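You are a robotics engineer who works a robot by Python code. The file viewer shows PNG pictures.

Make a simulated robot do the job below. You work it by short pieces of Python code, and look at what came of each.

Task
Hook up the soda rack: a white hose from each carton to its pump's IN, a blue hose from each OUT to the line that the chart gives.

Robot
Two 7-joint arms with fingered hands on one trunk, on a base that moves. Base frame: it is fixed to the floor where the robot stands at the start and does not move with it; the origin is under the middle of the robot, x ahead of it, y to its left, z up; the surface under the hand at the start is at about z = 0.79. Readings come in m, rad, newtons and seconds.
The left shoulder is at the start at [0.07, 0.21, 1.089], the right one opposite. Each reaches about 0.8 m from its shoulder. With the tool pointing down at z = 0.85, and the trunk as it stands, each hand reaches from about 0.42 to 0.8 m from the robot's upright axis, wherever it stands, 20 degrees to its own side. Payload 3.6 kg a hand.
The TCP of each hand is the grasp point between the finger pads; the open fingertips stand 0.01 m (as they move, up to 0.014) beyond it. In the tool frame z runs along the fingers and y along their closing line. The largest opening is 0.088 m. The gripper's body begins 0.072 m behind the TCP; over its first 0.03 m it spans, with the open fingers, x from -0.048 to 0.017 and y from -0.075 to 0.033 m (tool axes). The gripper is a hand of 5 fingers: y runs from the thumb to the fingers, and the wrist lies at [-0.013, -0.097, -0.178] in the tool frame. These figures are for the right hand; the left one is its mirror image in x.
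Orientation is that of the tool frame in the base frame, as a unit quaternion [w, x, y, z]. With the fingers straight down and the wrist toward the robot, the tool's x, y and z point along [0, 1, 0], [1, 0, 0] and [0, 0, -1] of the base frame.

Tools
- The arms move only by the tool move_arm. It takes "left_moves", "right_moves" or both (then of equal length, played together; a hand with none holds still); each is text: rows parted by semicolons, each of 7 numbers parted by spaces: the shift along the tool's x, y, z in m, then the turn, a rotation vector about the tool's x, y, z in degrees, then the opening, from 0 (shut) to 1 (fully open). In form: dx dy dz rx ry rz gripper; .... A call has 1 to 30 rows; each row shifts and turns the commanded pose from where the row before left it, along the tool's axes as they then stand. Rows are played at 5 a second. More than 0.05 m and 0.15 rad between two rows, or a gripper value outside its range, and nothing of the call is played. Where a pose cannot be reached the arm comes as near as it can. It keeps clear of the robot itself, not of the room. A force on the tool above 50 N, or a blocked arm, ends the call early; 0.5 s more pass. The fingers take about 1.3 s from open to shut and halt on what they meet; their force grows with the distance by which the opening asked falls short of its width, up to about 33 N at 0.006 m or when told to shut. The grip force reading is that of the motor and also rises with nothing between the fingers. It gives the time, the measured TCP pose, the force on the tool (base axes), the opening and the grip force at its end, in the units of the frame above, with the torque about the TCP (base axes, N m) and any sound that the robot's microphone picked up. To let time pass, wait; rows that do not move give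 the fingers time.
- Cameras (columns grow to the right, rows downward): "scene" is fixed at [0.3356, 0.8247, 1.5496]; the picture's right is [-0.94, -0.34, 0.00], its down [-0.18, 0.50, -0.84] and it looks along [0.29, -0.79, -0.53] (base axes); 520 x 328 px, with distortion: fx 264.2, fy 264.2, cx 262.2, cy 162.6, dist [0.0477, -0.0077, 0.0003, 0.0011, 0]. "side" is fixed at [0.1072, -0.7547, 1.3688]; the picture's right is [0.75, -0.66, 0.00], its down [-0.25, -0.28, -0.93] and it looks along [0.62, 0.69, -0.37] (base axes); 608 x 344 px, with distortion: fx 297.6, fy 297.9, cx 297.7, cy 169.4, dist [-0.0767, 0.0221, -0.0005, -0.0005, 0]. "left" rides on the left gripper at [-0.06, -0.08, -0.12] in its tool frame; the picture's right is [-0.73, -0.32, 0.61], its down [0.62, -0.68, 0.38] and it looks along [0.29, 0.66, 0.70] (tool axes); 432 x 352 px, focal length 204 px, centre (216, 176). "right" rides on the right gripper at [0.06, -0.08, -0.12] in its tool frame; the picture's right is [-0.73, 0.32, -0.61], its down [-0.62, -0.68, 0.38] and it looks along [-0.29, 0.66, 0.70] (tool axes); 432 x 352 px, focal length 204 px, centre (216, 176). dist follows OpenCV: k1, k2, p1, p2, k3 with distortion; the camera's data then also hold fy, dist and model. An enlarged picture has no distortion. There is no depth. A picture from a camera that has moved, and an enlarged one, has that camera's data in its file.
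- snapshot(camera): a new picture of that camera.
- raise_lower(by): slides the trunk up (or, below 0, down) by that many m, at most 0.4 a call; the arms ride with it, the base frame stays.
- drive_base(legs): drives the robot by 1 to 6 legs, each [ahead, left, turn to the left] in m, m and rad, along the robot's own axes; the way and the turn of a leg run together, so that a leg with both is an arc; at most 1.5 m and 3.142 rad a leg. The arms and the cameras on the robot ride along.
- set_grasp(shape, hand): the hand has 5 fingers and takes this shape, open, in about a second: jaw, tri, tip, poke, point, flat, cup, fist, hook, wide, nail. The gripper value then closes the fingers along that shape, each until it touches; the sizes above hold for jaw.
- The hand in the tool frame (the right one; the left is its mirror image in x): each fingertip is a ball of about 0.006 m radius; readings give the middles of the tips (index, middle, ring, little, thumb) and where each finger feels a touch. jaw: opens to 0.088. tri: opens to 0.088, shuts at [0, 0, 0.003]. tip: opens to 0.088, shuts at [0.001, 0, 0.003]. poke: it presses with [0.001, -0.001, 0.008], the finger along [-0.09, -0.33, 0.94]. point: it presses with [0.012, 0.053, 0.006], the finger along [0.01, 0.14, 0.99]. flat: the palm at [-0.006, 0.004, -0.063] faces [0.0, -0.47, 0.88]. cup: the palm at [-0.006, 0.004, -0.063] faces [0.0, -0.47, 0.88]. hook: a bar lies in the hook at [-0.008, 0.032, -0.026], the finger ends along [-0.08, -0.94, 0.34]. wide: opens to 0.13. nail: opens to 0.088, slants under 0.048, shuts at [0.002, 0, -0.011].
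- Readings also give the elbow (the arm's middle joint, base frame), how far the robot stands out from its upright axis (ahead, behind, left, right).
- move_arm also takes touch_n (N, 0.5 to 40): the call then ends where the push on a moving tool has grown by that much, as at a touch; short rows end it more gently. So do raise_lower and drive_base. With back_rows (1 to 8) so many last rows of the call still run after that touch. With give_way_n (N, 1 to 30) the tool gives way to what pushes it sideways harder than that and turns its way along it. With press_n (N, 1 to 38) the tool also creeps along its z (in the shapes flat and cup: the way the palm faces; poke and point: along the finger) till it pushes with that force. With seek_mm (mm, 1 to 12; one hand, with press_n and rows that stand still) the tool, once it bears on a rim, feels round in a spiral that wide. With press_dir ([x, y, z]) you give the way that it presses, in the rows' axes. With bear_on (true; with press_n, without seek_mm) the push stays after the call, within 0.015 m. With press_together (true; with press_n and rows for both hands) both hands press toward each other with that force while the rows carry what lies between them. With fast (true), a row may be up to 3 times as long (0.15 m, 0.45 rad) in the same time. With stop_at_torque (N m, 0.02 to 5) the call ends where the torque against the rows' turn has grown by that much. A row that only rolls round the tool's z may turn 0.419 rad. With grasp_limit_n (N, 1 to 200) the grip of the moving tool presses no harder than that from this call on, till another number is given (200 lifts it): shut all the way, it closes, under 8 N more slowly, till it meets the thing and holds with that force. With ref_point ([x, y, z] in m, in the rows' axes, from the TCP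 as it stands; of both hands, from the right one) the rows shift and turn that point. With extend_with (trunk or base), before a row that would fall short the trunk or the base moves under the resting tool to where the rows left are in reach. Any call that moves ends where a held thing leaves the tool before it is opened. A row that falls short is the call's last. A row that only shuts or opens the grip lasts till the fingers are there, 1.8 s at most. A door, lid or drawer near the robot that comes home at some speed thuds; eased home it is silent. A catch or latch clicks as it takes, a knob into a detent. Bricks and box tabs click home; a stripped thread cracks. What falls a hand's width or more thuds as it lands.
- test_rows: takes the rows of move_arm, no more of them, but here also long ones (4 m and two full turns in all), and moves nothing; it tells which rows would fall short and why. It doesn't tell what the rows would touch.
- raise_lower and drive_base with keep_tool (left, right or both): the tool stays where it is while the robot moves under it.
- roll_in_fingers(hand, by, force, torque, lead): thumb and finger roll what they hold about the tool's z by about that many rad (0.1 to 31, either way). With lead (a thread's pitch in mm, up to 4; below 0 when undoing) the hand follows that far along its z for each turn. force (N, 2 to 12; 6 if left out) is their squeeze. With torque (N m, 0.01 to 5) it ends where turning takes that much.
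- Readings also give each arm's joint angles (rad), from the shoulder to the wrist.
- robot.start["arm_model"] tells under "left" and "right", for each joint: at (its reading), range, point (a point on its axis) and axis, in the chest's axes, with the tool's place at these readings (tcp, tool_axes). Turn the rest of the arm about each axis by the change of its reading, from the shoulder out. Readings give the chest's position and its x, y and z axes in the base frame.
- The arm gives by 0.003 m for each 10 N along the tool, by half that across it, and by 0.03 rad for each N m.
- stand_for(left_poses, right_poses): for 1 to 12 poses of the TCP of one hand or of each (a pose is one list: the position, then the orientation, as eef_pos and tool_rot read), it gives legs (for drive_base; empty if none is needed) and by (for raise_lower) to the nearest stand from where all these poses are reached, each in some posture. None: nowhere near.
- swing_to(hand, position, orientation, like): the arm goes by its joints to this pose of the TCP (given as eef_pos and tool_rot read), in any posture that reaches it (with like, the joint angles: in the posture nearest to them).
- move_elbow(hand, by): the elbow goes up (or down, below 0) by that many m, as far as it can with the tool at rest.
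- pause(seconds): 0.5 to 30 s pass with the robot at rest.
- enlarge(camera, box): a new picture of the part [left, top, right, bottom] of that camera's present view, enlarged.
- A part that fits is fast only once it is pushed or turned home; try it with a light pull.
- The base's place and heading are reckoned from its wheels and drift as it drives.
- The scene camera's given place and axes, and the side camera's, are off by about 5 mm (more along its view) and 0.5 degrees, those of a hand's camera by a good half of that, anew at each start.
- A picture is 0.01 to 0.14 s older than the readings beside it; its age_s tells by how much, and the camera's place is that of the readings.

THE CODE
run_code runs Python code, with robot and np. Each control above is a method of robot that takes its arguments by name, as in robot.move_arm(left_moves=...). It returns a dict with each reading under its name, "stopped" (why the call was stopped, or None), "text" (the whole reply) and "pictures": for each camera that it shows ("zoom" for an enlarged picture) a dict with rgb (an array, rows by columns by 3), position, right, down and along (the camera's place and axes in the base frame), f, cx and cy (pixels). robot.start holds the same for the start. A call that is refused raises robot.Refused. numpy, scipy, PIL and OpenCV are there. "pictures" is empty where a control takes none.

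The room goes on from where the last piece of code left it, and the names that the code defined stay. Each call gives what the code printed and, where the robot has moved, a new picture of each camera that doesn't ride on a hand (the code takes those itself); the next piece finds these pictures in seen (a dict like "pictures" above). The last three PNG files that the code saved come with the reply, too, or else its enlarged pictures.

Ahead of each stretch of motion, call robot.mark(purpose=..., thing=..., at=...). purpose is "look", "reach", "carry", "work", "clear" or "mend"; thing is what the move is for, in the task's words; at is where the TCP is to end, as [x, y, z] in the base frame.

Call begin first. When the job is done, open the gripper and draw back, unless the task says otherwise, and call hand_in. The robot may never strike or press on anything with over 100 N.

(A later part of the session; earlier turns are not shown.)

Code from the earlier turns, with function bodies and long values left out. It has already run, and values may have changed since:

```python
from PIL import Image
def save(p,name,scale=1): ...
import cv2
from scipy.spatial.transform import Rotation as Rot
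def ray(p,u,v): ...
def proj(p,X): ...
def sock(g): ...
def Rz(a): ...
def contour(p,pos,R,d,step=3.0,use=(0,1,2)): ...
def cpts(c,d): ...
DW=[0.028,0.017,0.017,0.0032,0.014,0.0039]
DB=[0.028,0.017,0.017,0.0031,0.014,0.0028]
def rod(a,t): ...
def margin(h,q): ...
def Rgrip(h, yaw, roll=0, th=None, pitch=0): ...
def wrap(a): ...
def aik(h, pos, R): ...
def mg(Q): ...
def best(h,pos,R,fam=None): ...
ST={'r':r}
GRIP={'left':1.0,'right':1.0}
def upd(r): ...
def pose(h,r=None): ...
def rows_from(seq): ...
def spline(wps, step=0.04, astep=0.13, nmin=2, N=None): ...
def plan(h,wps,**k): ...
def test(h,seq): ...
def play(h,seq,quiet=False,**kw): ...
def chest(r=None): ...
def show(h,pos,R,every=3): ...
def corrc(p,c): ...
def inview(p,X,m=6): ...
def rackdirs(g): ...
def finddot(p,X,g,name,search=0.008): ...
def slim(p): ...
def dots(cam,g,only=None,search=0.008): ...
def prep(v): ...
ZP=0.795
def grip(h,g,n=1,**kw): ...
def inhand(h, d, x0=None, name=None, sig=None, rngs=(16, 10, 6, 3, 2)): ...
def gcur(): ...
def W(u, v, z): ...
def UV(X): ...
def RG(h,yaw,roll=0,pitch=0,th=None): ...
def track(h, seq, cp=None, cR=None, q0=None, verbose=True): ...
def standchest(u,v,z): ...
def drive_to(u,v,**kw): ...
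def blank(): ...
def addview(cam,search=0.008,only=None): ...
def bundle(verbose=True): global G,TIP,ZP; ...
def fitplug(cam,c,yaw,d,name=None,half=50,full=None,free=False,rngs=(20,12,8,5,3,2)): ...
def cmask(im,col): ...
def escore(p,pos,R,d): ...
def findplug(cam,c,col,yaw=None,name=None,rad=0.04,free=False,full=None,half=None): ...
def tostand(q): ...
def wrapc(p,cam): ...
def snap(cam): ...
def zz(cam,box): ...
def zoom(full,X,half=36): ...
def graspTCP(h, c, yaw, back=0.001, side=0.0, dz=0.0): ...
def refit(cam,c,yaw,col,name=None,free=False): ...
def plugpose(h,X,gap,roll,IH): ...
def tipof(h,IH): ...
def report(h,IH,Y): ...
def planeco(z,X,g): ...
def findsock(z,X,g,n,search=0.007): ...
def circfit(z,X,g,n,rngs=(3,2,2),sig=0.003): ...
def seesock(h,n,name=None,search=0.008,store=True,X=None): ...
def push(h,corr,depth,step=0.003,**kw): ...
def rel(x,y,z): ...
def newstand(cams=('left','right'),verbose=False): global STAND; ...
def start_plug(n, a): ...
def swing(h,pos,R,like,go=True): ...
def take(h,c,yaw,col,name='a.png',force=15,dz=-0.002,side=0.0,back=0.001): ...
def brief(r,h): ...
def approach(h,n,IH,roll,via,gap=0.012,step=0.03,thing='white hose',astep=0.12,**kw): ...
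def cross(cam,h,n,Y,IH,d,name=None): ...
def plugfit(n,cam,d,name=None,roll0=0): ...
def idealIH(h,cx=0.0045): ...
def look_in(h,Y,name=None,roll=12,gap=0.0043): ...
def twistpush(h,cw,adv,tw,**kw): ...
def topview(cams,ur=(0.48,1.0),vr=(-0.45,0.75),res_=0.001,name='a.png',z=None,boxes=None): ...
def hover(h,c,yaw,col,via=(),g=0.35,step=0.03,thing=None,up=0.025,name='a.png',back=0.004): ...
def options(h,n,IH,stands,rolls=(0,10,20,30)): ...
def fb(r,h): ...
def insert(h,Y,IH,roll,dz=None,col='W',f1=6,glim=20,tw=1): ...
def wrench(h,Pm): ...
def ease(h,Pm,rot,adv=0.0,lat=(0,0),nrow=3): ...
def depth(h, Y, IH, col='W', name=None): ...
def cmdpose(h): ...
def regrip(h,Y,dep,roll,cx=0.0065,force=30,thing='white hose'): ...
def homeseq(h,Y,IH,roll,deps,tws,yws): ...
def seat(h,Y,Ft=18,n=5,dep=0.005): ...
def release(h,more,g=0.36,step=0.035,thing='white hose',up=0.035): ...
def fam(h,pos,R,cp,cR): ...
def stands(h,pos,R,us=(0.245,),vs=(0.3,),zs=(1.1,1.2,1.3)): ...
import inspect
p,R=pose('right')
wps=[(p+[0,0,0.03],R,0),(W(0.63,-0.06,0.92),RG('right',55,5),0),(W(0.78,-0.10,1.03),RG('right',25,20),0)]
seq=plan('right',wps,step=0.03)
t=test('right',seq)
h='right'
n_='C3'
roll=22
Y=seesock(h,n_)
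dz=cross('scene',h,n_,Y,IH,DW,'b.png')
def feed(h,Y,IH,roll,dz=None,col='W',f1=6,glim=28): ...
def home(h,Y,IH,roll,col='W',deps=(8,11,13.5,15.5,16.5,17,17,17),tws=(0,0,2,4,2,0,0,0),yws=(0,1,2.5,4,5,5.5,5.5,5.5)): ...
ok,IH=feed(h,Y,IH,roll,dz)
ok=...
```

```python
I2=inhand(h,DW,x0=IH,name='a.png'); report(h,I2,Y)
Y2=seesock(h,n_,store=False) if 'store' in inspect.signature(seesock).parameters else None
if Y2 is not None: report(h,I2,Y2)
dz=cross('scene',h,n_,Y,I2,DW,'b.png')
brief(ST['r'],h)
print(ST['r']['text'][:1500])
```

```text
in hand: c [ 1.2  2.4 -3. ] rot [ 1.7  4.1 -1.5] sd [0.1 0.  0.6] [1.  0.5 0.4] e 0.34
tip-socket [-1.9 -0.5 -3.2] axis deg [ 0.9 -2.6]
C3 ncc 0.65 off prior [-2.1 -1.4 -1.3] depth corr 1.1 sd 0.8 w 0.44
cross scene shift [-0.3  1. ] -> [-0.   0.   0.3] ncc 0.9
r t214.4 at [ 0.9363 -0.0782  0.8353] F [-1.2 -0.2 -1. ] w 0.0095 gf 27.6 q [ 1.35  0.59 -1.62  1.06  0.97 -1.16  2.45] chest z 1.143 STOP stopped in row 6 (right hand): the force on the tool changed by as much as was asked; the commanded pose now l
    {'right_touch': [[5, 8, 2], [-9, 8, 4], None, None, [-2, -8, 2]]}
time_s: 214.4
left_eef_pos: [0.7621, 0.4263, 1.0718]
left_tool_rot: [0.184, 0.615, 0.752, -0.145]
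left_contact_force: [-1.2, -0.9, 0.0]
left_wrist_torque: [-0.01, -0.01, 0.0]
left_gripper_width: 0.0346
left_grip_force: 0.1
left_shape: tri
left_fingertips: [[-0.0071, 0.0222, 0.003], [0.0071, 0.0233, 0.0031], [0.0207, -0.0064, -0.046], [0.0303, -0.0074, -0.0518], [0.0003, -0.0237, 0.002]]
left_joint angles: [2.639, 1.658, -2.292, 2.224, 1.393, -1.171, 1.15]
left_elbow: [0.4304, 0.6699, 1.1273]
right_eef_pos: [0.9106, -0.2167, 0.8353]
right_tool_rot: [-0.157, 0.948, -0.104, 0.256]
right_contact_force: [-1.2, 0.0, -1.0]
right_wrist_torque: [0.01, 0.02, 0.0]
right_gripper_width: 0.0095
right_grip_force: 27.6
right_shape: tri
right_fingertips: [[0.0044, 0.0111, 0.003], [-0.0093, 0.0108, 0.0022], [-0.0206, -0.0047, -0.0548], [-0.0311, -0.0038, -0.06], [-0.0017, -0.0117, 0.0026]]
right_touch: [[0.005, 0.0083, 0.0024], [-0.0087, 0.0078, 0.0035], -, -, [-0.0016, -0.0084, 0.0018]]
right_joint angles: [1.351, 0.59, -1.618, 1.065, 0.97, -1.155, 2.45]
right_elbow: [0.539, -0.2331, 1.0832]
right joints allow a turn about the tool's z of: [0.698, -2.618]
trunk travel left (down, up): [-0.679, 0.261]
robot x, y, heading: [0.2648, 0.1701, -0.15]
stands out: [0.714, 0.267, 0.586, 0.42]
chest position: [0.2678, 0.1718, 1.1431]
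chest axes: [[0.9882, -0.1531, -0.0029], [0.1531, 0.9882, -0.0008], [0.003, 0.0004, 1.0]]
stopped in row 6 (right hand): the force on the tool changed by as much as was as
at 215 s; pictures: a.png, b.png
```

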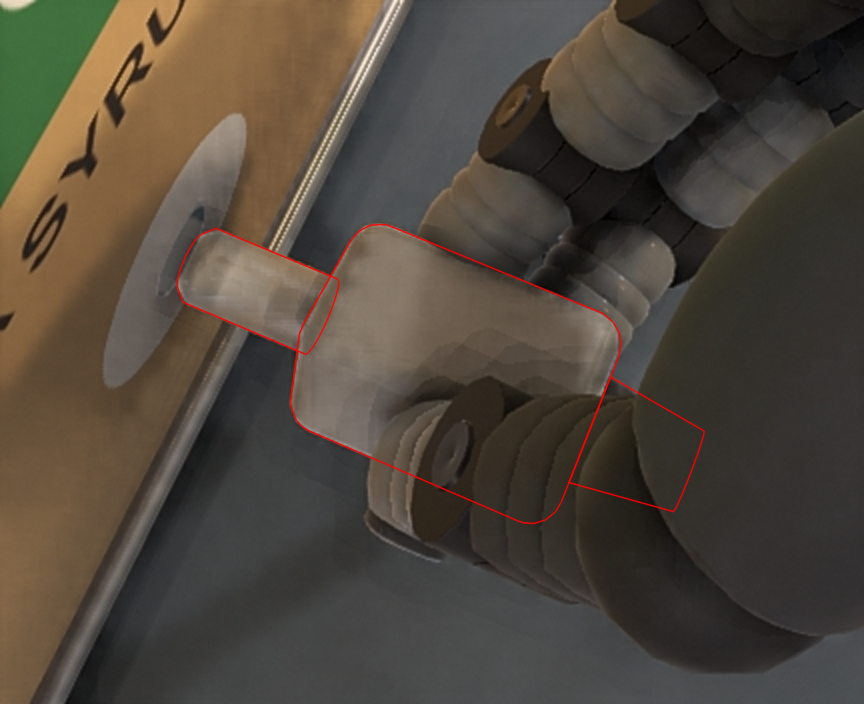

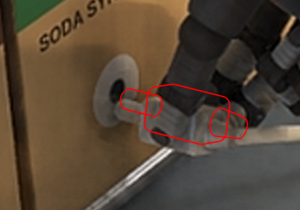

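```python
A=Rz(-gcur()[2]); nn=rackdirs(gcur())[0]
cam=snap(h)['position']; tp,Rp=tipof(h,I2); d_=(Y-cam)/np.linalg.norm(Y-cam); print('ray',(A@d_).round(2),np.linalg.norm(Y-cam))
X=sock(gcur())[n_]
for b in (0,0.001,0.002):
    dt=(tp-cam)/np.linalg.norm(tp-cam); t2=tp+dt*b
    Yp=Y+d_*((t2-Y)@nn)/(d_@nn); print(b,'tip-hole',(A@(t2-Yp)*1000).round(1),'hole-prior',(A@(Yp-X)*1000).round(1))
z=zoom(snap('scene'),Y,36); uv=proj(z,Y).astype(int); im=z['rgb'].astype(np.uint8)[uv[1]-50:uv[1]+50,uv[0]-50:uv[0]+100]
Image.fromarray(im).resize((900,600),Image.BICUBIC).save('a.png')
z=zoom(snap(h),Y,36); save(z,'b.png',2)
```

```text
ray [ 0.22 -0.16 -0.96] 0.16690973256730918
0 tip-hole [ -0.   -1.9 -11.5] hole-prior [-2.5  0.4  6.1]
0.001 tip-hole [ -0.   -1.9 -11.6] hole-prior [-2.3  0.3  5.2]
0.002 tip-hole [  0.   -1.9 -11.6] hole-prior [-2.1  0.1  4.3]
at 215 s; pictures: a.png, b.png
```

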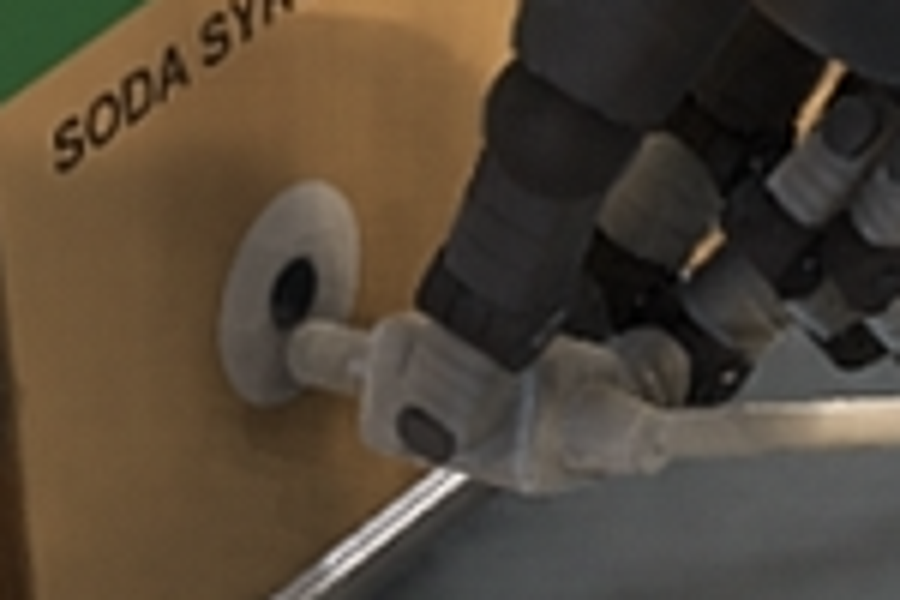

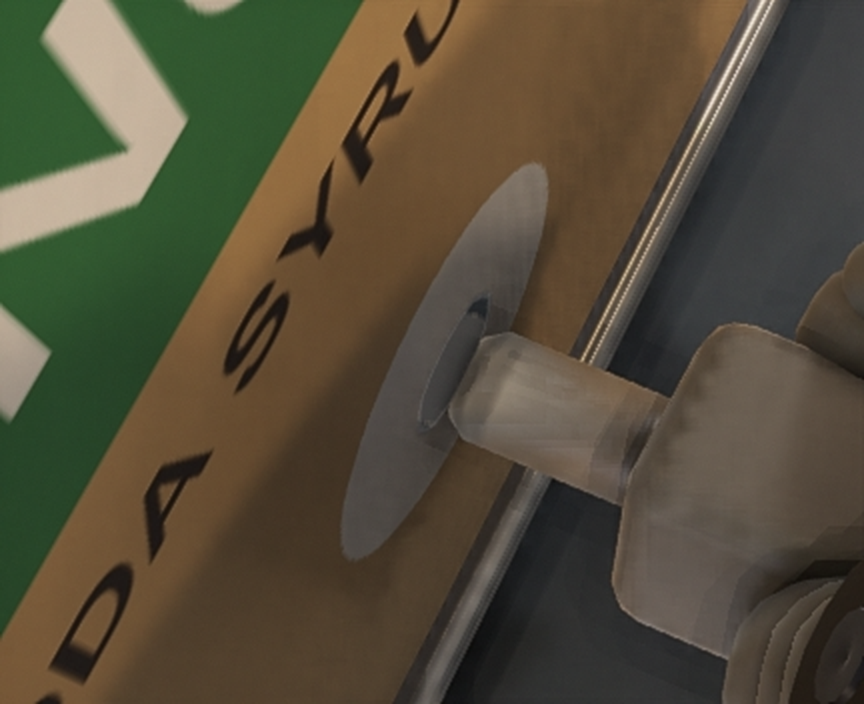

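```python
def fixIH(h,IH,b=0.0016):
    s=1 if h=='right' else -1; cam=np.array([0.06*s,-0.08,-0.12]); d=IH[0]-cam; return IH[0]+d/np.linalg.norm(d)*b,IH[1]
def fixY(h,Y,n,cam=None):
    o=snap(h)['position'] if cam is None else cam; d=(Y-o)/np.linalg.norm(Y-o); return Y+d*(sock(gcur())[n][2]-Y[2])/d[2]
def xview(cam,h,n,Y,IH,d,name='b.png',rng=0.008):
    # fixed camera: slide the plug along the hand camera's ray, and show the result large
    full=snap(cam)
    if not inview(full,Y): print('xview: not in view'); return None
    dist=np.linalg.norm(Y-full['position']); z=zoom(full,Y,int(full['rgb'].shape[1]/13)); f=findsock(z,Y,gcur(),n,0.008)
    if f[1]>0.75:
        o,dv=ray(z,*f[0]); Y1=o+dv*((Y-o)@dv); Y1=circfit(z,Y1,gcur(),n,sig=1e-4)[0]; z['position']=z['position']+Y-Y1
    tp,Rp=tipof(h,IH); c=tp-0.028*Rp[:,0]; hv=c-snap(h)['position']; hv/=np.linalg.norm(hv); ks=np.arange(-rng,rng+1e-4,0.0005)
    sc=np.array([escore(z,c+hv*k,Rp,d) for k in ks]); k=ks[sc.argmax()]
    print('xview',cam,'ncc',round(f[1],2),'best shift along ray',round(k*1000,1),sc.round().astype(int).tolist())
    uv=proj(z,Y); px=z['f']*0.001/dist; s=int(np.ceil(11/px)); w,hh=int(px*38),int(px*24); c0=proj(z,tp-0.01*Rp[:,0]); x0,y0=int(max(0,c0[0]-w)),int(max(0,c0[1]-hh))
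    im=cv2.resize(z['rgb'].astype(np.uint8)[y0:y0+2*hh,x0:x0+2*w],None,fx=s,fy=s,interpolation=cv2.INTER_CUBIC); im=np.clip((im/255.)**0.8*255*1.15,0,255).astype(np.uint8)
    P=lambda X:((proj(z,X)-[x0,y0]+0.5)*s-0.5)
    cc=contour(z,c,Rp,d,1.0,(0,1))
    for q in P(c+cpts(cc,d)@Rp.T): cv2.circle(im,tuple(np.round(q).astype(int).tolist()),1,(255,0,0),-1)
    cv2.drawMarker(im,tuple(np.round(P(Y)).astype(int).tolist()),(0,255,0),cv2.MARKER_CROSS,10,1)
    Image.fromarray(im).save(name); return hv*k
Y0=Y.copy(); Y=fixY(h,Y0,n_); IH=fixIH(h,I2); report(h,IH,Y); xview('scene',h,n_,Y,IH,DW,'a.png')
p,R=pose(h); p1,R1=plugpose(h,Y,0.005,roll,IH)
robot.mark(purpose='mend',thing='white hose',at=plugpose(h,Y,-0.014,roll,IH)[0].round(3).tolist())
r=play(h,[(p,R,0),(p-nn*0.003,R,0),((p+p1)/2-nn*0.002,R1,0),(p1,R1,0)])
IH=fixIH(h,inhand(h,DW,x0=I2)); report(h,IH,Y); xview('scene',h,n_,Y,IH,DW,'b.png')
```

```text
tip-socket [-1.3 -1.1 -7. ] axis deg [ 0.9 -2.6]
xview scene ncc 0.88 best shift along ray 1.5 [16, 13, 14, 15, 16, 16, 17, 18, 20, 22, 23, 23, 23, 24, 23, 24, 30, 34, 38, 41, 41, 36, 31, 23, 19, 15, 13, 12, 13, 14, 14, 15, 14]
r t215.8 at [ 0.934  -0.0756  0.8404] F [-0.5  0.7  0.5] w 0.0094 gf 20.7 q [ 1.35  0.62 -1.62  1.14  0.92 -1.16  2.53] chest z 1.143 
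    {'right_touch': [[4, 7, 7], [-9, 9, 2], None, None, [1, -4, 2]]}
   off aim [ 1.7  0.8 -0.6] [0.01 0.16 0.31]
in hand: c [ 3.3  1.6 -2.9] rot [2.1 9.6 6.8] sd [0.2 0.1 1.2] [3.1 2.  1.5] e 0.31
tip-socket [-1.8  5.2 -1.7] axis deg [10.  -2.3]
xview scene ncc 0.92 best shift along ray -5.0 [28, 29, 30, 30, 31, 31, 31, 29, 27, 25, 24, 24, 24, 23, 22, 21, 19, 19, 17, 17, 17, 17, 19, 20, 20, 20, 19, 18, 17, 16, 16, 16, 15]
at 216 s; pictures: scene, side, a.png, b.png
```

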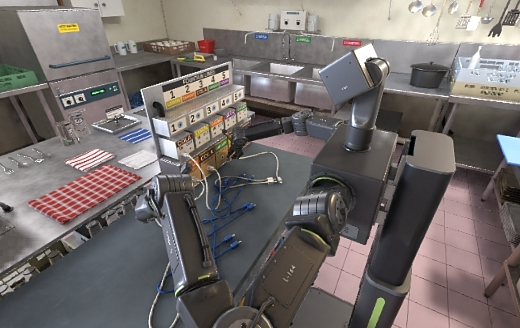

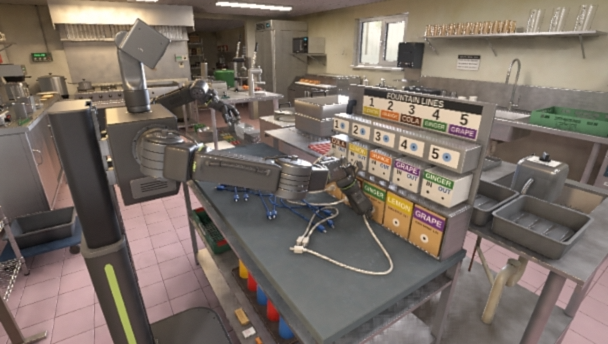

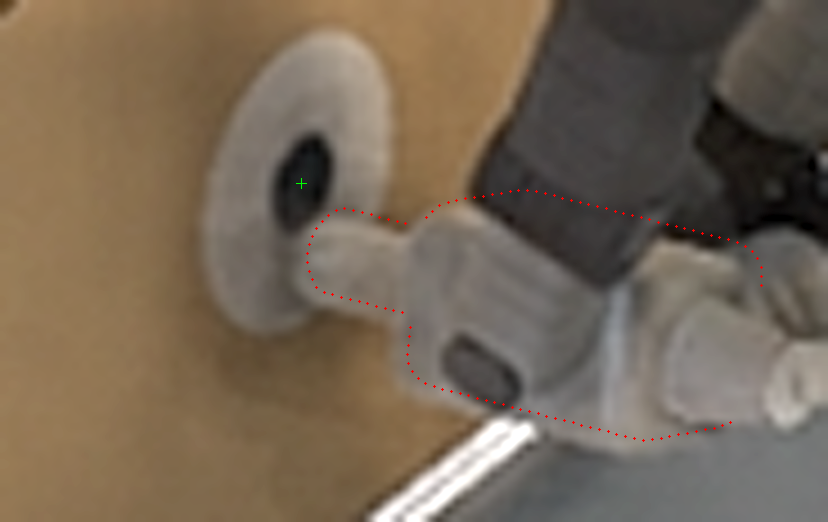

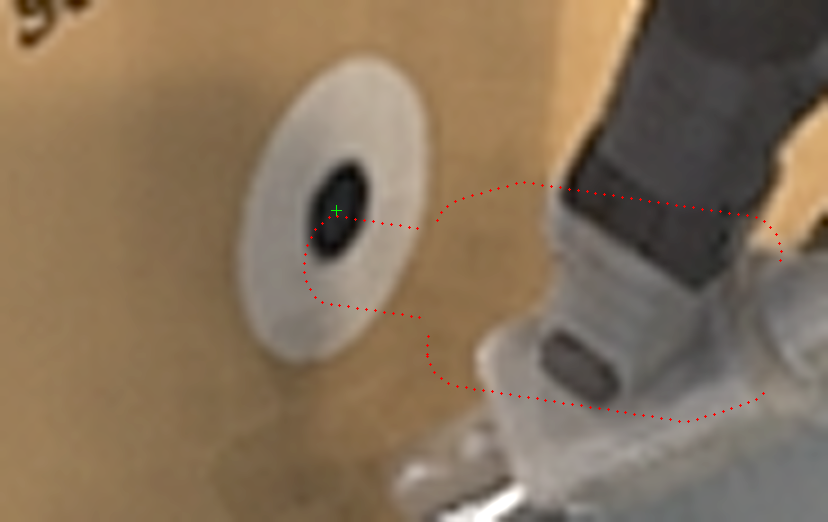

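```python
p,R=pose(h); save(zoom(snap(h),p,60),'a.png',2); z=zoom(snap('scene'),p,40); save(z,'b.png',2)
best=None
for a in (25,35,45,55):
    R0=Rgrip(h,0).T; x0=(R0@np.array([0.002,0.001,-0.008]),R0@rod([0,1,0],np.radians(a)))
    I=inhand(h,DW,x0=x0,sig=[.004,.004,.002,.2,.2,.2]); s=escore(zoom(snap(h),p,52),p+R@I[0],R@I[1],DW); print(a,round(s))
    if best is None or s>best[0]: best=(s,I)
I3=inhand(h,DW,x0=best[1],name='c.png'); print(ST['r']['right_fingertips'])
```

```text
in hand: c [-0.7  0.1 -5.8] rot [ 2.5 28.3 -2.1] sd [0.1 0.1 1.3] [1.2 0.4 0.5] e 0.3
25 28
in hand: c [ 1.3 -2.  -6. ] rot [10.7 35.4 -2.6] sd [0.2 0.1 1.4] [2.3 0.4 0.6] e 0.36
35 29
in hand: c [ 0.8 -0.7 -5.8] rot [ 7.8 39.4 19.7] sd [0.1 0.1 1. ] [2.7 0.6 0.8] e 0.4
45 33
in hand: c [ 1.1 -0.6 -6.1] rot [15.9 53.  -0. ] sd [0.2 0.2 1.3] [2.3 0.3 0.5] e 0.39
55 42
in hand: c [ 0.8 -0.4 -5.4] rot [18.4 52.5 -0.6] sd [0.1 0.2 1.4] [2.  0.3 0.4] e 0.38
[[0.0081, 0.0057, 0.0023], [-0.0115, 0.0116, 0.0028], [-0.0206, -0.0047, -0.0548], [-0.0311, -0.0038, -0.06], [0.003, -0.0072, 0.0027]]
at 216 s; pictures: a.png, b.png, c.png
```

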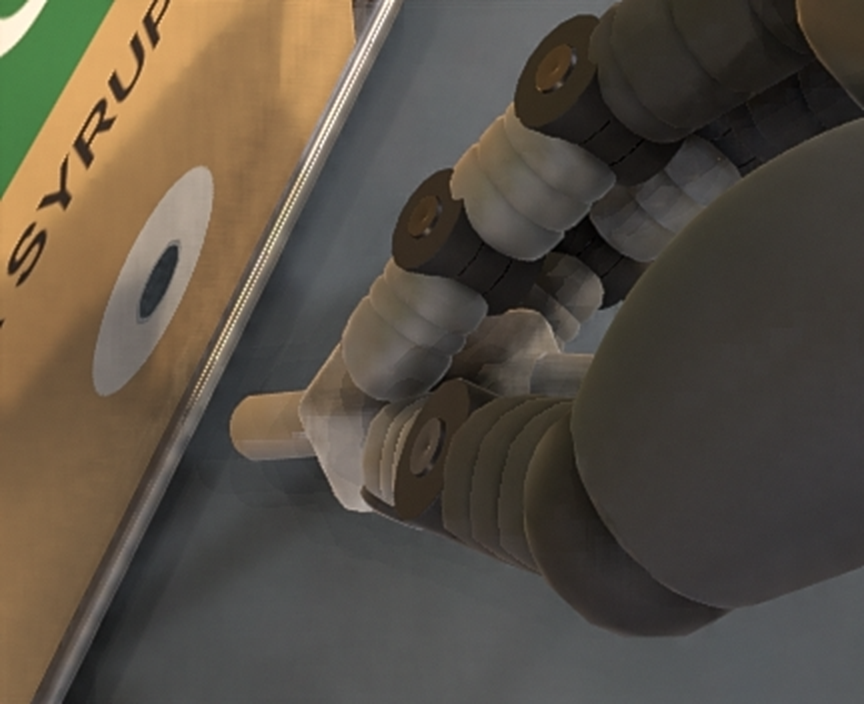

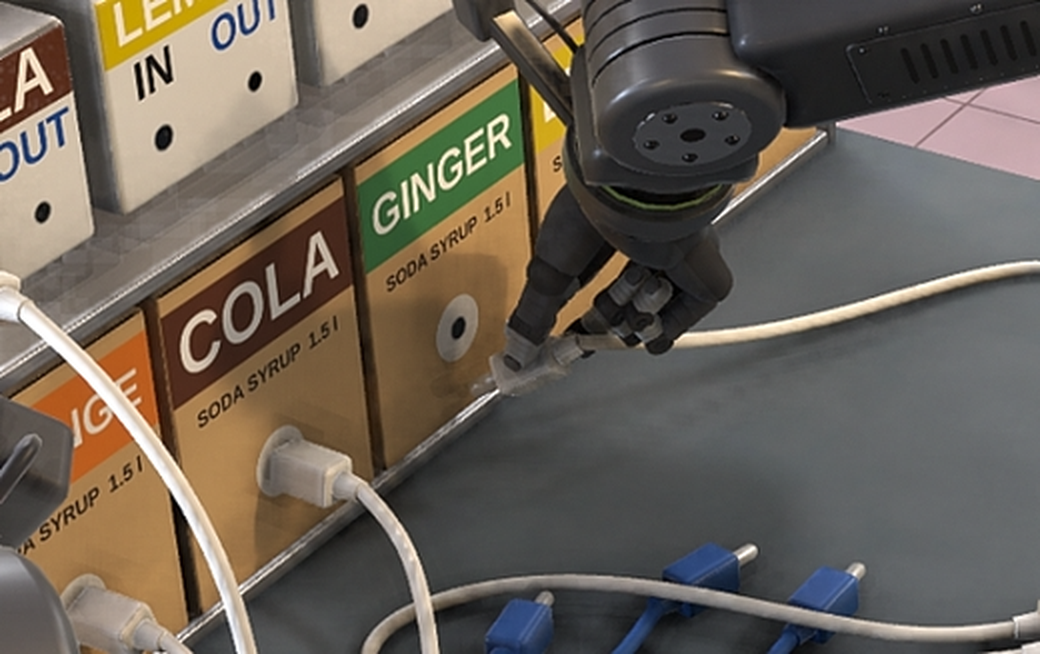

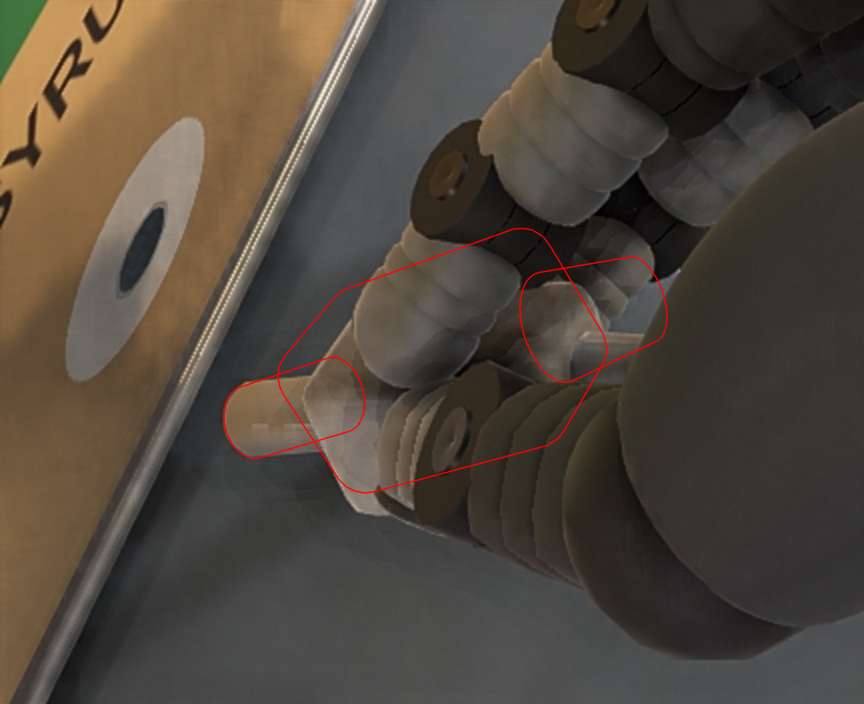

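```python
p,R=pose(h); pt=W(0.905,-0.085,0.816)
robot.mark(purpose='mend',thing='white hose',at=pt.round(3).tolist())
Rn=RG(h,15,8)
seq=plan(h,[(pt,Rn,0)],step=0.012,astep=0.1); track(h,seq); print(test(h,seq)[:60])
r=play(h,seq,grasp_limit_n=8)
save(zoom(snap(h),pt,70),'a.png',2)
```

```text
margins [30, 32, 35, 34, 34] max step 0.11 end [ 1.45  0.66 -1.91  1.28  0.86 -1.07  2.46]
every row is in reach
right fingertips at the last pose, as 
r t217.9 at [ 0.9047 -0.085   0.8171] F [-0.7 -0.9  0.5] w 0.0088 gf 5.8 q [ 1.34  0.69 -1.72  1.3   0.76 -1.15  2.4 ] chest z 1.142 
    {'right_touch': [[4, 8, 9], [-7, 10, 3], None, None, [-2, -8, 2]]}
   off aim [-0.3  0.   1.1] [-0.03 -0.03 -0.23]
at 218 s; pictures: scene, side, a.png
```

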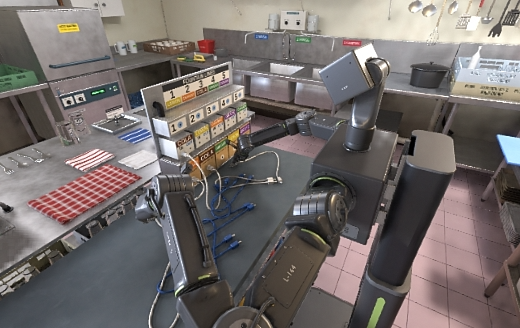

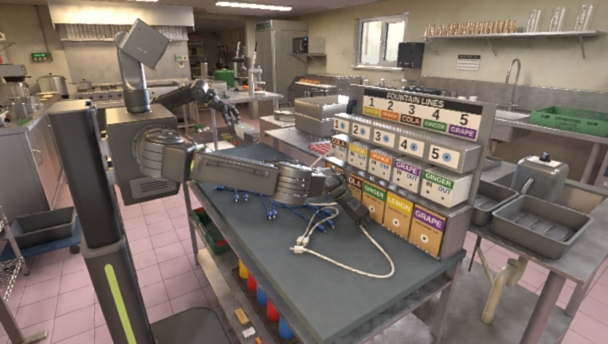

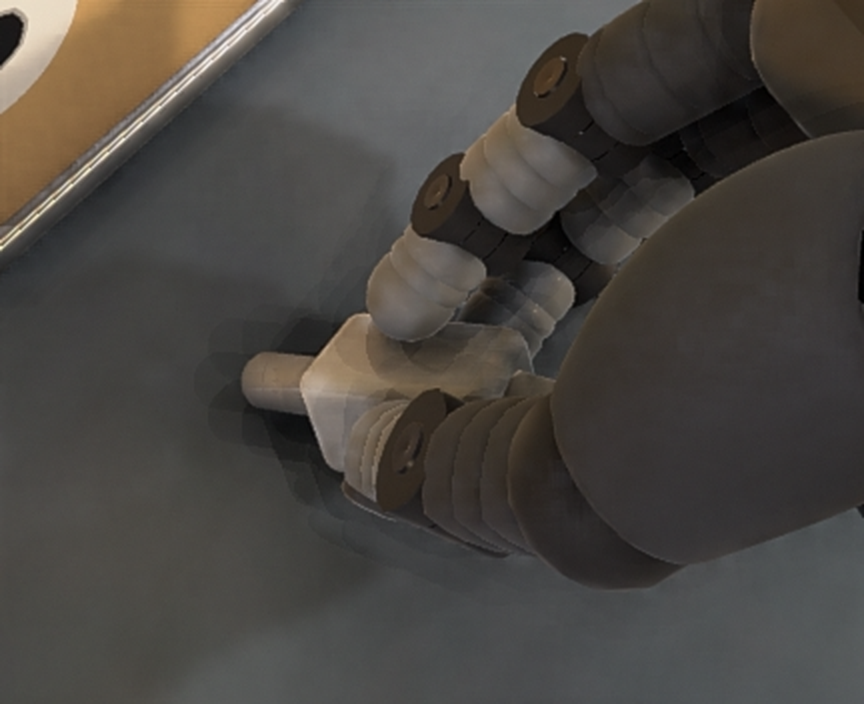

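```python
p,R=pose(h)
r=play(h,[(p,R,0),(p-[0,0,0.002],R,0.36),(p-[0,0,0.002],R,0.36),(p-[0,0,0.002],R,0.36)])
c,yaw=findplug(h,np.r_[p[:2],ZP],'W',yaw=np.radians(30)+gcur()[2],name='a.png',rad=0.015,free=True)
save(zoom(snap(h),pt,70),'b.png',2); print(ST['r']['right_fingertips'])
```

```text
r t219.2 at [ 0.905  -0.0861  0.8152] F [-0.4  0.8  0.4] w 0.0279 gf 0.2 q [ 1.34  0.69 -1.72  1.29  0.76 -1.15  2.41] chest z 1.142 
   off aim [ 0.2 -1.1  0.1] [0.11 0.   0.03]
plug W right [ 0.9018 -0.0832  0.7999] yaw 1.8 moved [-2.5  2.3  1.2] score 50 roll,pitch [1.7 0.6] score 50
[[0.0067, 0.0214, 0.0039], [-0.0063, 0.0216, 0.0042], [-0.0207, -0.0059, -0.0474], [-0.0311, -0.0075, -0.0534], [0.0004, -0.0228, 0.003]]
at 219 s; pictures: scene, side, a.png, b.png
```

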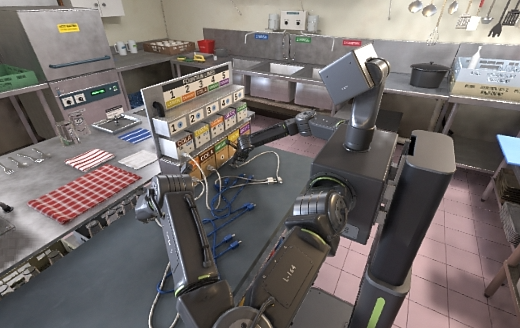

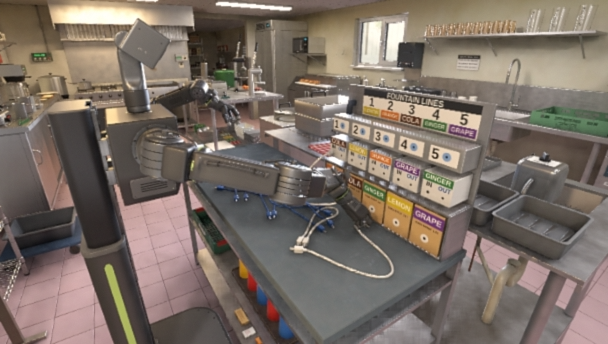

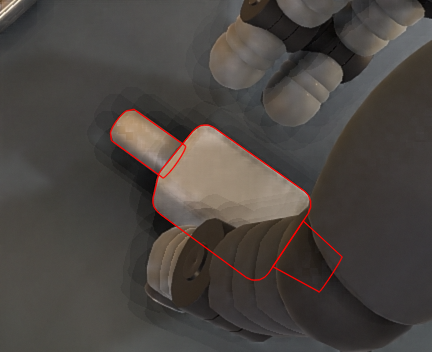

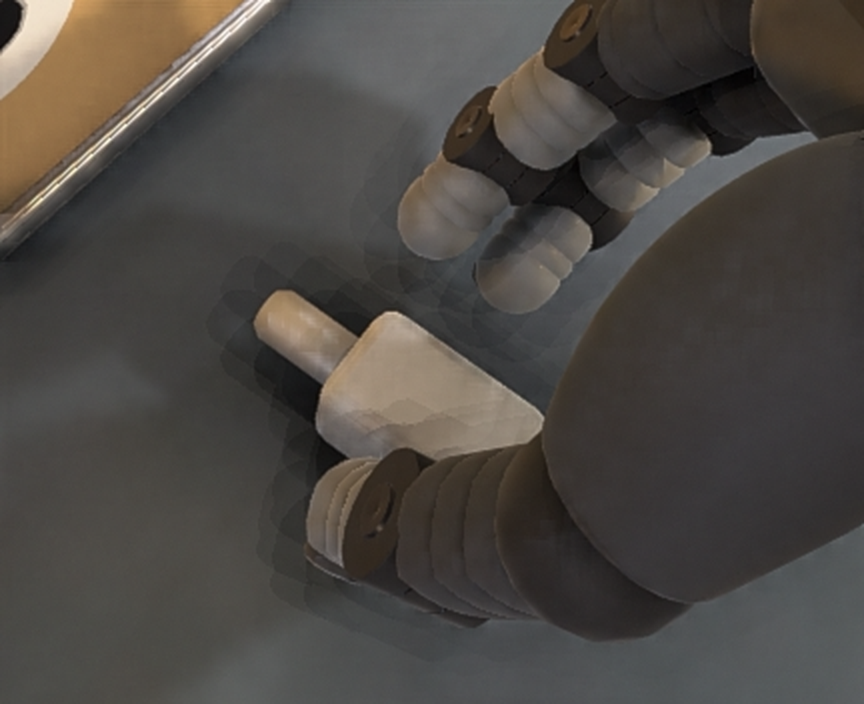

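```python
def fingers_on(h,IH):
    tips=np.array(ST['r'][h+'_fingertips'])[[0,1,4]]; q=(tips-IH[0])@IH[1]*1000; print('   tips in plug frame (index,middle,thumb)',q.round(1).tolist())
def take2(h,c,yaw,col,name='a.png',force=16,dz=-0.0045,back=0.004,side=0.0,g=0.235):
    pg,Rg=graspTCP(h,c,yaw,dz=dz,side=side,back=back); p,R=pose(h); zt=pg[2]-dz
    top=np.r_[pg[:2],min(p[2],zt+0.014)]
    seq=spline([(p,R,GRIP[h]),(top,Rg,0.29)],step=0.01,astep=0.1)+[(np.r_[pg[:2],zt+0.006],Rg,g+0.02),(np.r_[pg[:2],zt+0.001],Rg,g),(pg,Rg,g),(pg,Rg,0.0)]
    t=test(h,seq)
    if not t.startswith('every'): print(t[:300]); return None
    r=play(h,seq,grasp_limit_n=force); p,R=pose(h)
    I=inhand(h,DW if col=='W' else DB,name=name); s=1 if h=='right' else -1; cam=p+R@np.array([0.06*s,-0.08,-0.12]); cc=p+R@I[0]; d=(cc-cam)/np.linalg.norm(cc-cam); b=(ZP-cc[2])/d[2]
    print('   depth bias vs table',round(b*1000,1)); I=(I[0]+R.T@d*b,I[1]); fingers_on(h,I); return I
c,yaw,_=refit(h,np.r_[c[:2],ZP],yaw,'W')
IH=take2(h,c,yaw,'W')
```

```text
refit [ 0.9021 -0.0837  0.7987] yaw 2.4 moved [ 0.1 -0.6  0. ] score 50
r t222.2 at [ 0.8969 -0.0825  0.8031] F [ 0.6 -2.   5.6] w 0.0159 gf 15.8 q [ 1.32  0.56 -1.78  1.22  0.68 -1.37  2.62] chest z 1.14 
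    {'right_touch': [[7, 8, 2], [-9, 10, 6], None, None, [0, -9, 2]]}
   off aim [0.1 1.2 4.1] [-0.11  0.02  0.3 ]
in hand: c [ 4.2  3.2 -4.4] rot [ 0.9  1.2 -0.9] sd [0.1 0.  0.5] [0.9 0.5 0.4] e 0.26
   depth bias vs table -0.0
   tips in plug frame (index,middle,thumb) [[3.3, -15.1, 5.0], [-10.1, -15.7, 0.2], [-3.1, 10.2, 2.4]]
at 222 s; pictures: scene, side, a.png
```

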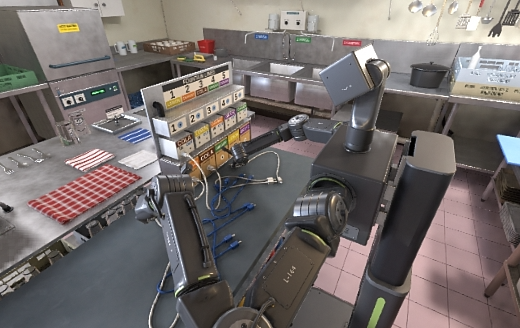

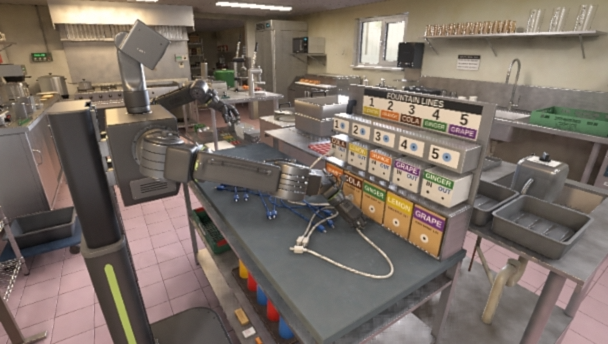

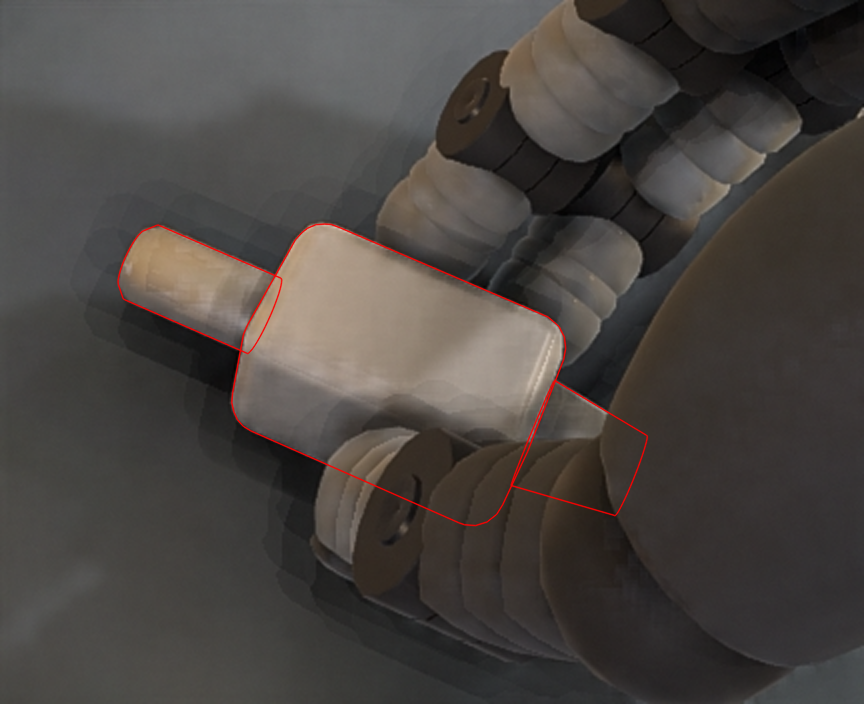

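```python
I=inhand(h,DW,x0=IH); fingers_on(h,I)
p,R=pose(h); IH=I
p1,R1=plugpose(h,Y,0.012,roll,IH)
robot.mark(purpose='carry',thing='white hose',at=plugpose(h,Y,-0.014,roll,IH)[0].round(3).tolist())
pc=p-[0,0,0.004]
seq=[(pc,R,0)]+spline([(p+[0,0,0.002],R,0),(p+[0,0,0.02],R,0),(p1,R1,0)],step=0.012,astep=0.1); track(h,seq); print(test(h,seq)[:30])
r=play(h,seq,grasp_limit_n=20)
I=inhand(h,DW,x0=IH,name='a.png'); fingers_on(h,I); print(r['right_fingertips'])
Y1=seesock(h,n_,store=False); Y=fixY(h,Y1,n_); report(h,I,Y); dz=xview('scene',h,n_,Y,I,DW,'b.png')
```

```text
in hand: c [ 4.2  3.5 -4. ] rot [ 0.6  1.3 -1. ] sd [0.1 0.  0.5] [0.9 0.5 0.4] e 0.27
   tips in plug frame (index,middle,thumb) [[3.4, -15.4, 4.6], [-10.0, -15.9, -0.3], [-3.1, 9.9, 2.1]]
margins [12, 17, 20, 21, 25, 29, 34, 38, 40] max step 0.23 end [ 1.59  0.58 -2.07  1.15  1.24 -0.99  2.59]
every row is in reach
right fi
r t224.5 at [ 0.9222 -0.0785  0.84  ] F [-0.4  0.   0.7] w 0.013 gf 13.3 q [ 1.39  0.64 -1.68  1.18  1.   -1.17  2.52] chest z 1.143 
    {'right_touch': [[6, 8, 3], [-8, 9, 3], None, None, [1, -10, 2]]}
   off aim [-0.5 -0.1  0.1] [ 0.02 -0.12 -0.36]
in hand: c [ 4.5  3.5 -2.6] rot [ 1.9  0.7 -0. ] sd [0.1 0.  0.5] [1.  0.5 0.4] e 0.32
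   tips in plug frame (index,middle,thumb) [[2.9, -15.4, 3.4], [-9.4, -16.2, -3.7], [-3.1, 9.9, 0.4]]
[[0.0067, 0.012, 0.0031], [-0.0075, 0.0126, 0.0037], [-0.0202, -0.0041, -0.0562], [-0.0313, -0.0052, -0.0585], [0.0004, -0.0134, 0.0022]]
C3 ncc 0.96 off prior [-0.1 -0.3 -2.1] depth corr 2.0 sd 0.8 w 0.62
tip-socket [-12.5  -1.2   2. ] axis deg [0.3 1. ]
xview scene ncc 0.96 best shift along ray 2.5 [17, 18, 19, 20, 20, 20, 19, 19, 19, 19, 18, 19, 19, 20, 19, 20, 21, 25, 30, 34, 38, 39, 39, 36, 29, 25, 19, 17, 16, 15, 13, 13, 13]
at 225 s; pictures: scene, side, a.png, b.png
```

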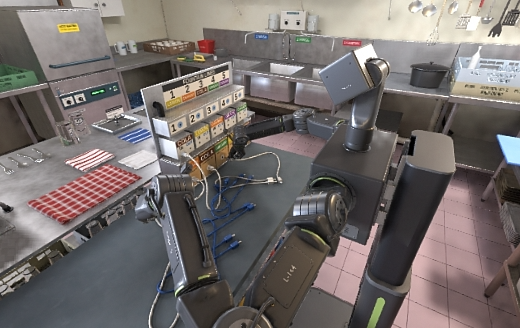

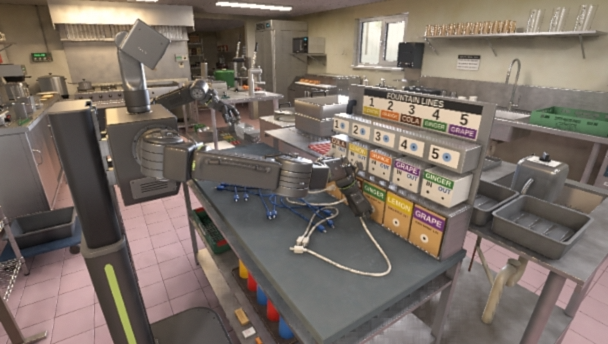

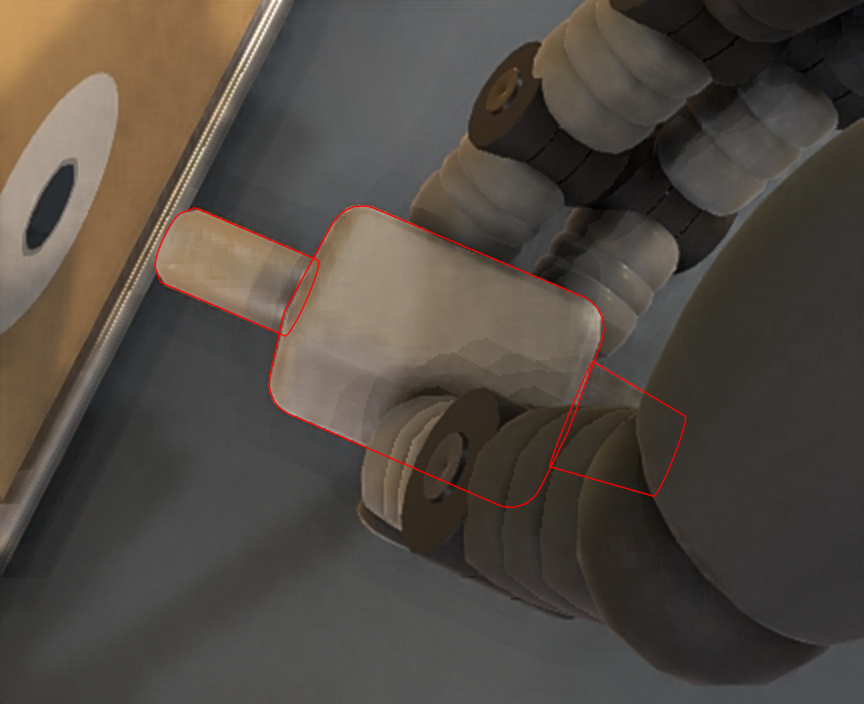

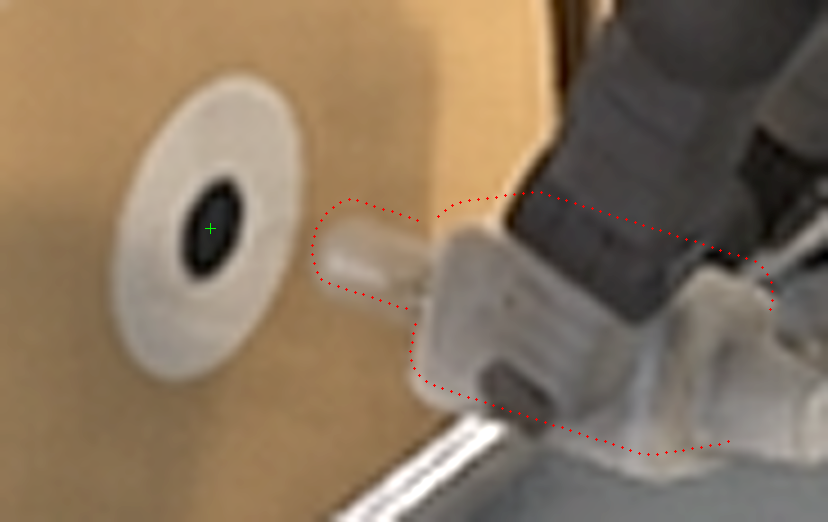

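```python
ok,IH=feed(h,Y,I,roll,dz,glim=18,f1=5)
I2=inhand(h,DW,x0=I,name='a.png'); I2=fixIH(h,I2,0.0025); report(h,I2,Y); xview('scene',h,n_,Y,I2,DW,'b.png'); print(ok)
```

```text
tip-socket [ 4.3 -1.   1.1] axis deg [ 0.3 -0.3]
   F [-2.3 -1.  -0.4] T [0.01 0.03 0.01] gf 13.9 heard None 
in hand: c [ 3.8  3.2 -3.2] rot [1.1 1.2 1.1] sd [0.1 0.  0.7] [1.6 0.7 0.5] e 0.32
tip-socket [ 3.6 -0.3  0.4] axis deg [ 1.6 -0.4]
xview scene ncc 0.54 best shift along ray 0.5 [15, 15, 15, 16, 16, 16, 16, 16, 16, 17, 18, 19, 21, 23, 27, 31, 34, 35, 32, 30, 27, 22, 18, 17, 16, 19, 20, 18, 18, 18, 17, 16, 16]
True
at 226 s; pictures: scene, side, a.png, b.png
```

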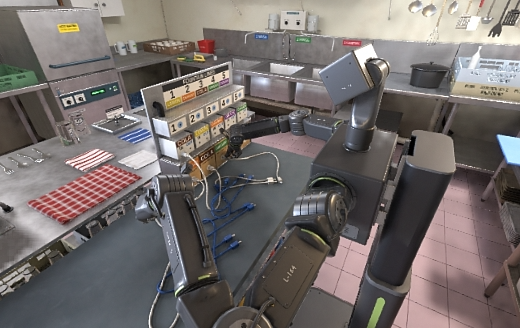

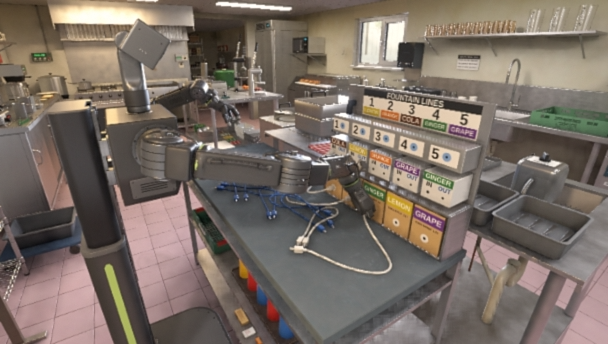

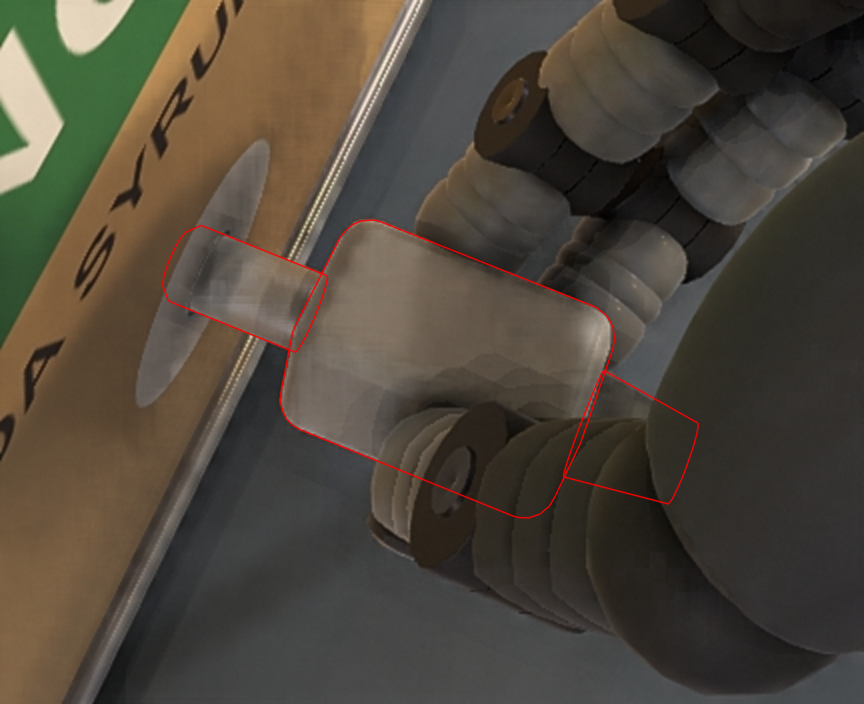

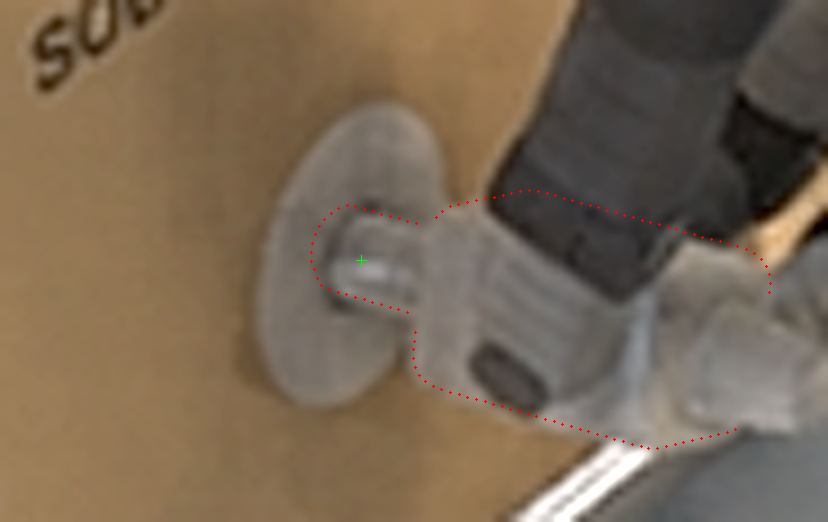

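```python
def home(h,Y,IH,roll,col='W',deps=(7,9.5,12,14,15.5,16.5,17,17,17),tws=(0,0,0,2,4,2,0,0,0),yws=(0,0.5,1.5,3,4,5,5.5,5.5,5.5),glim=28):
    seq=[(*plugpose(h,Y,-0.005,roll,IH),0)]+homeseq(h,Y,IH,roll,deps,tws,yws)
    r=play(h,seq,quiet=True,grasp_limit_n=glim); print('  ',fb(r,h),'t',r['time_s']); F,M=wrench(h,Y+rackdirs(gcur())[0]*0.005); print('   M',M.round(3))
    return 'snap' in str(r.get('heard'))
ok=home(h,Y,IH,roll); I2,e=depth(h,Y,I2,'W','a.png'); print(ok); fingers_on(h,fixIH(h,I2,0.0015))
```

```text
F [-11.   -0.2   1.2] T [-0.01  0.04  0.03] gf 27.7 heard snap  t 228.0
   M [-0.009  0.002 -0.002]
in hand: c [ 3.1  2.6 -5.1] rot [ 0.9 -1.3  5.4] sd [0.1 0.1 0.6] [2.2 1.2 0.9] e 0.28
tip-socket [14.2  0.5  2.7] axis deg [-0.3  1.6]
True
   tips in plug frame (index,middle,thumb) [[1.8, -11.2, 6.4], [-11.9, -12.0, 0.3], [-3.4, 10.8, 3.8]]
at 228 s; pictures: scene, side, a.png
```

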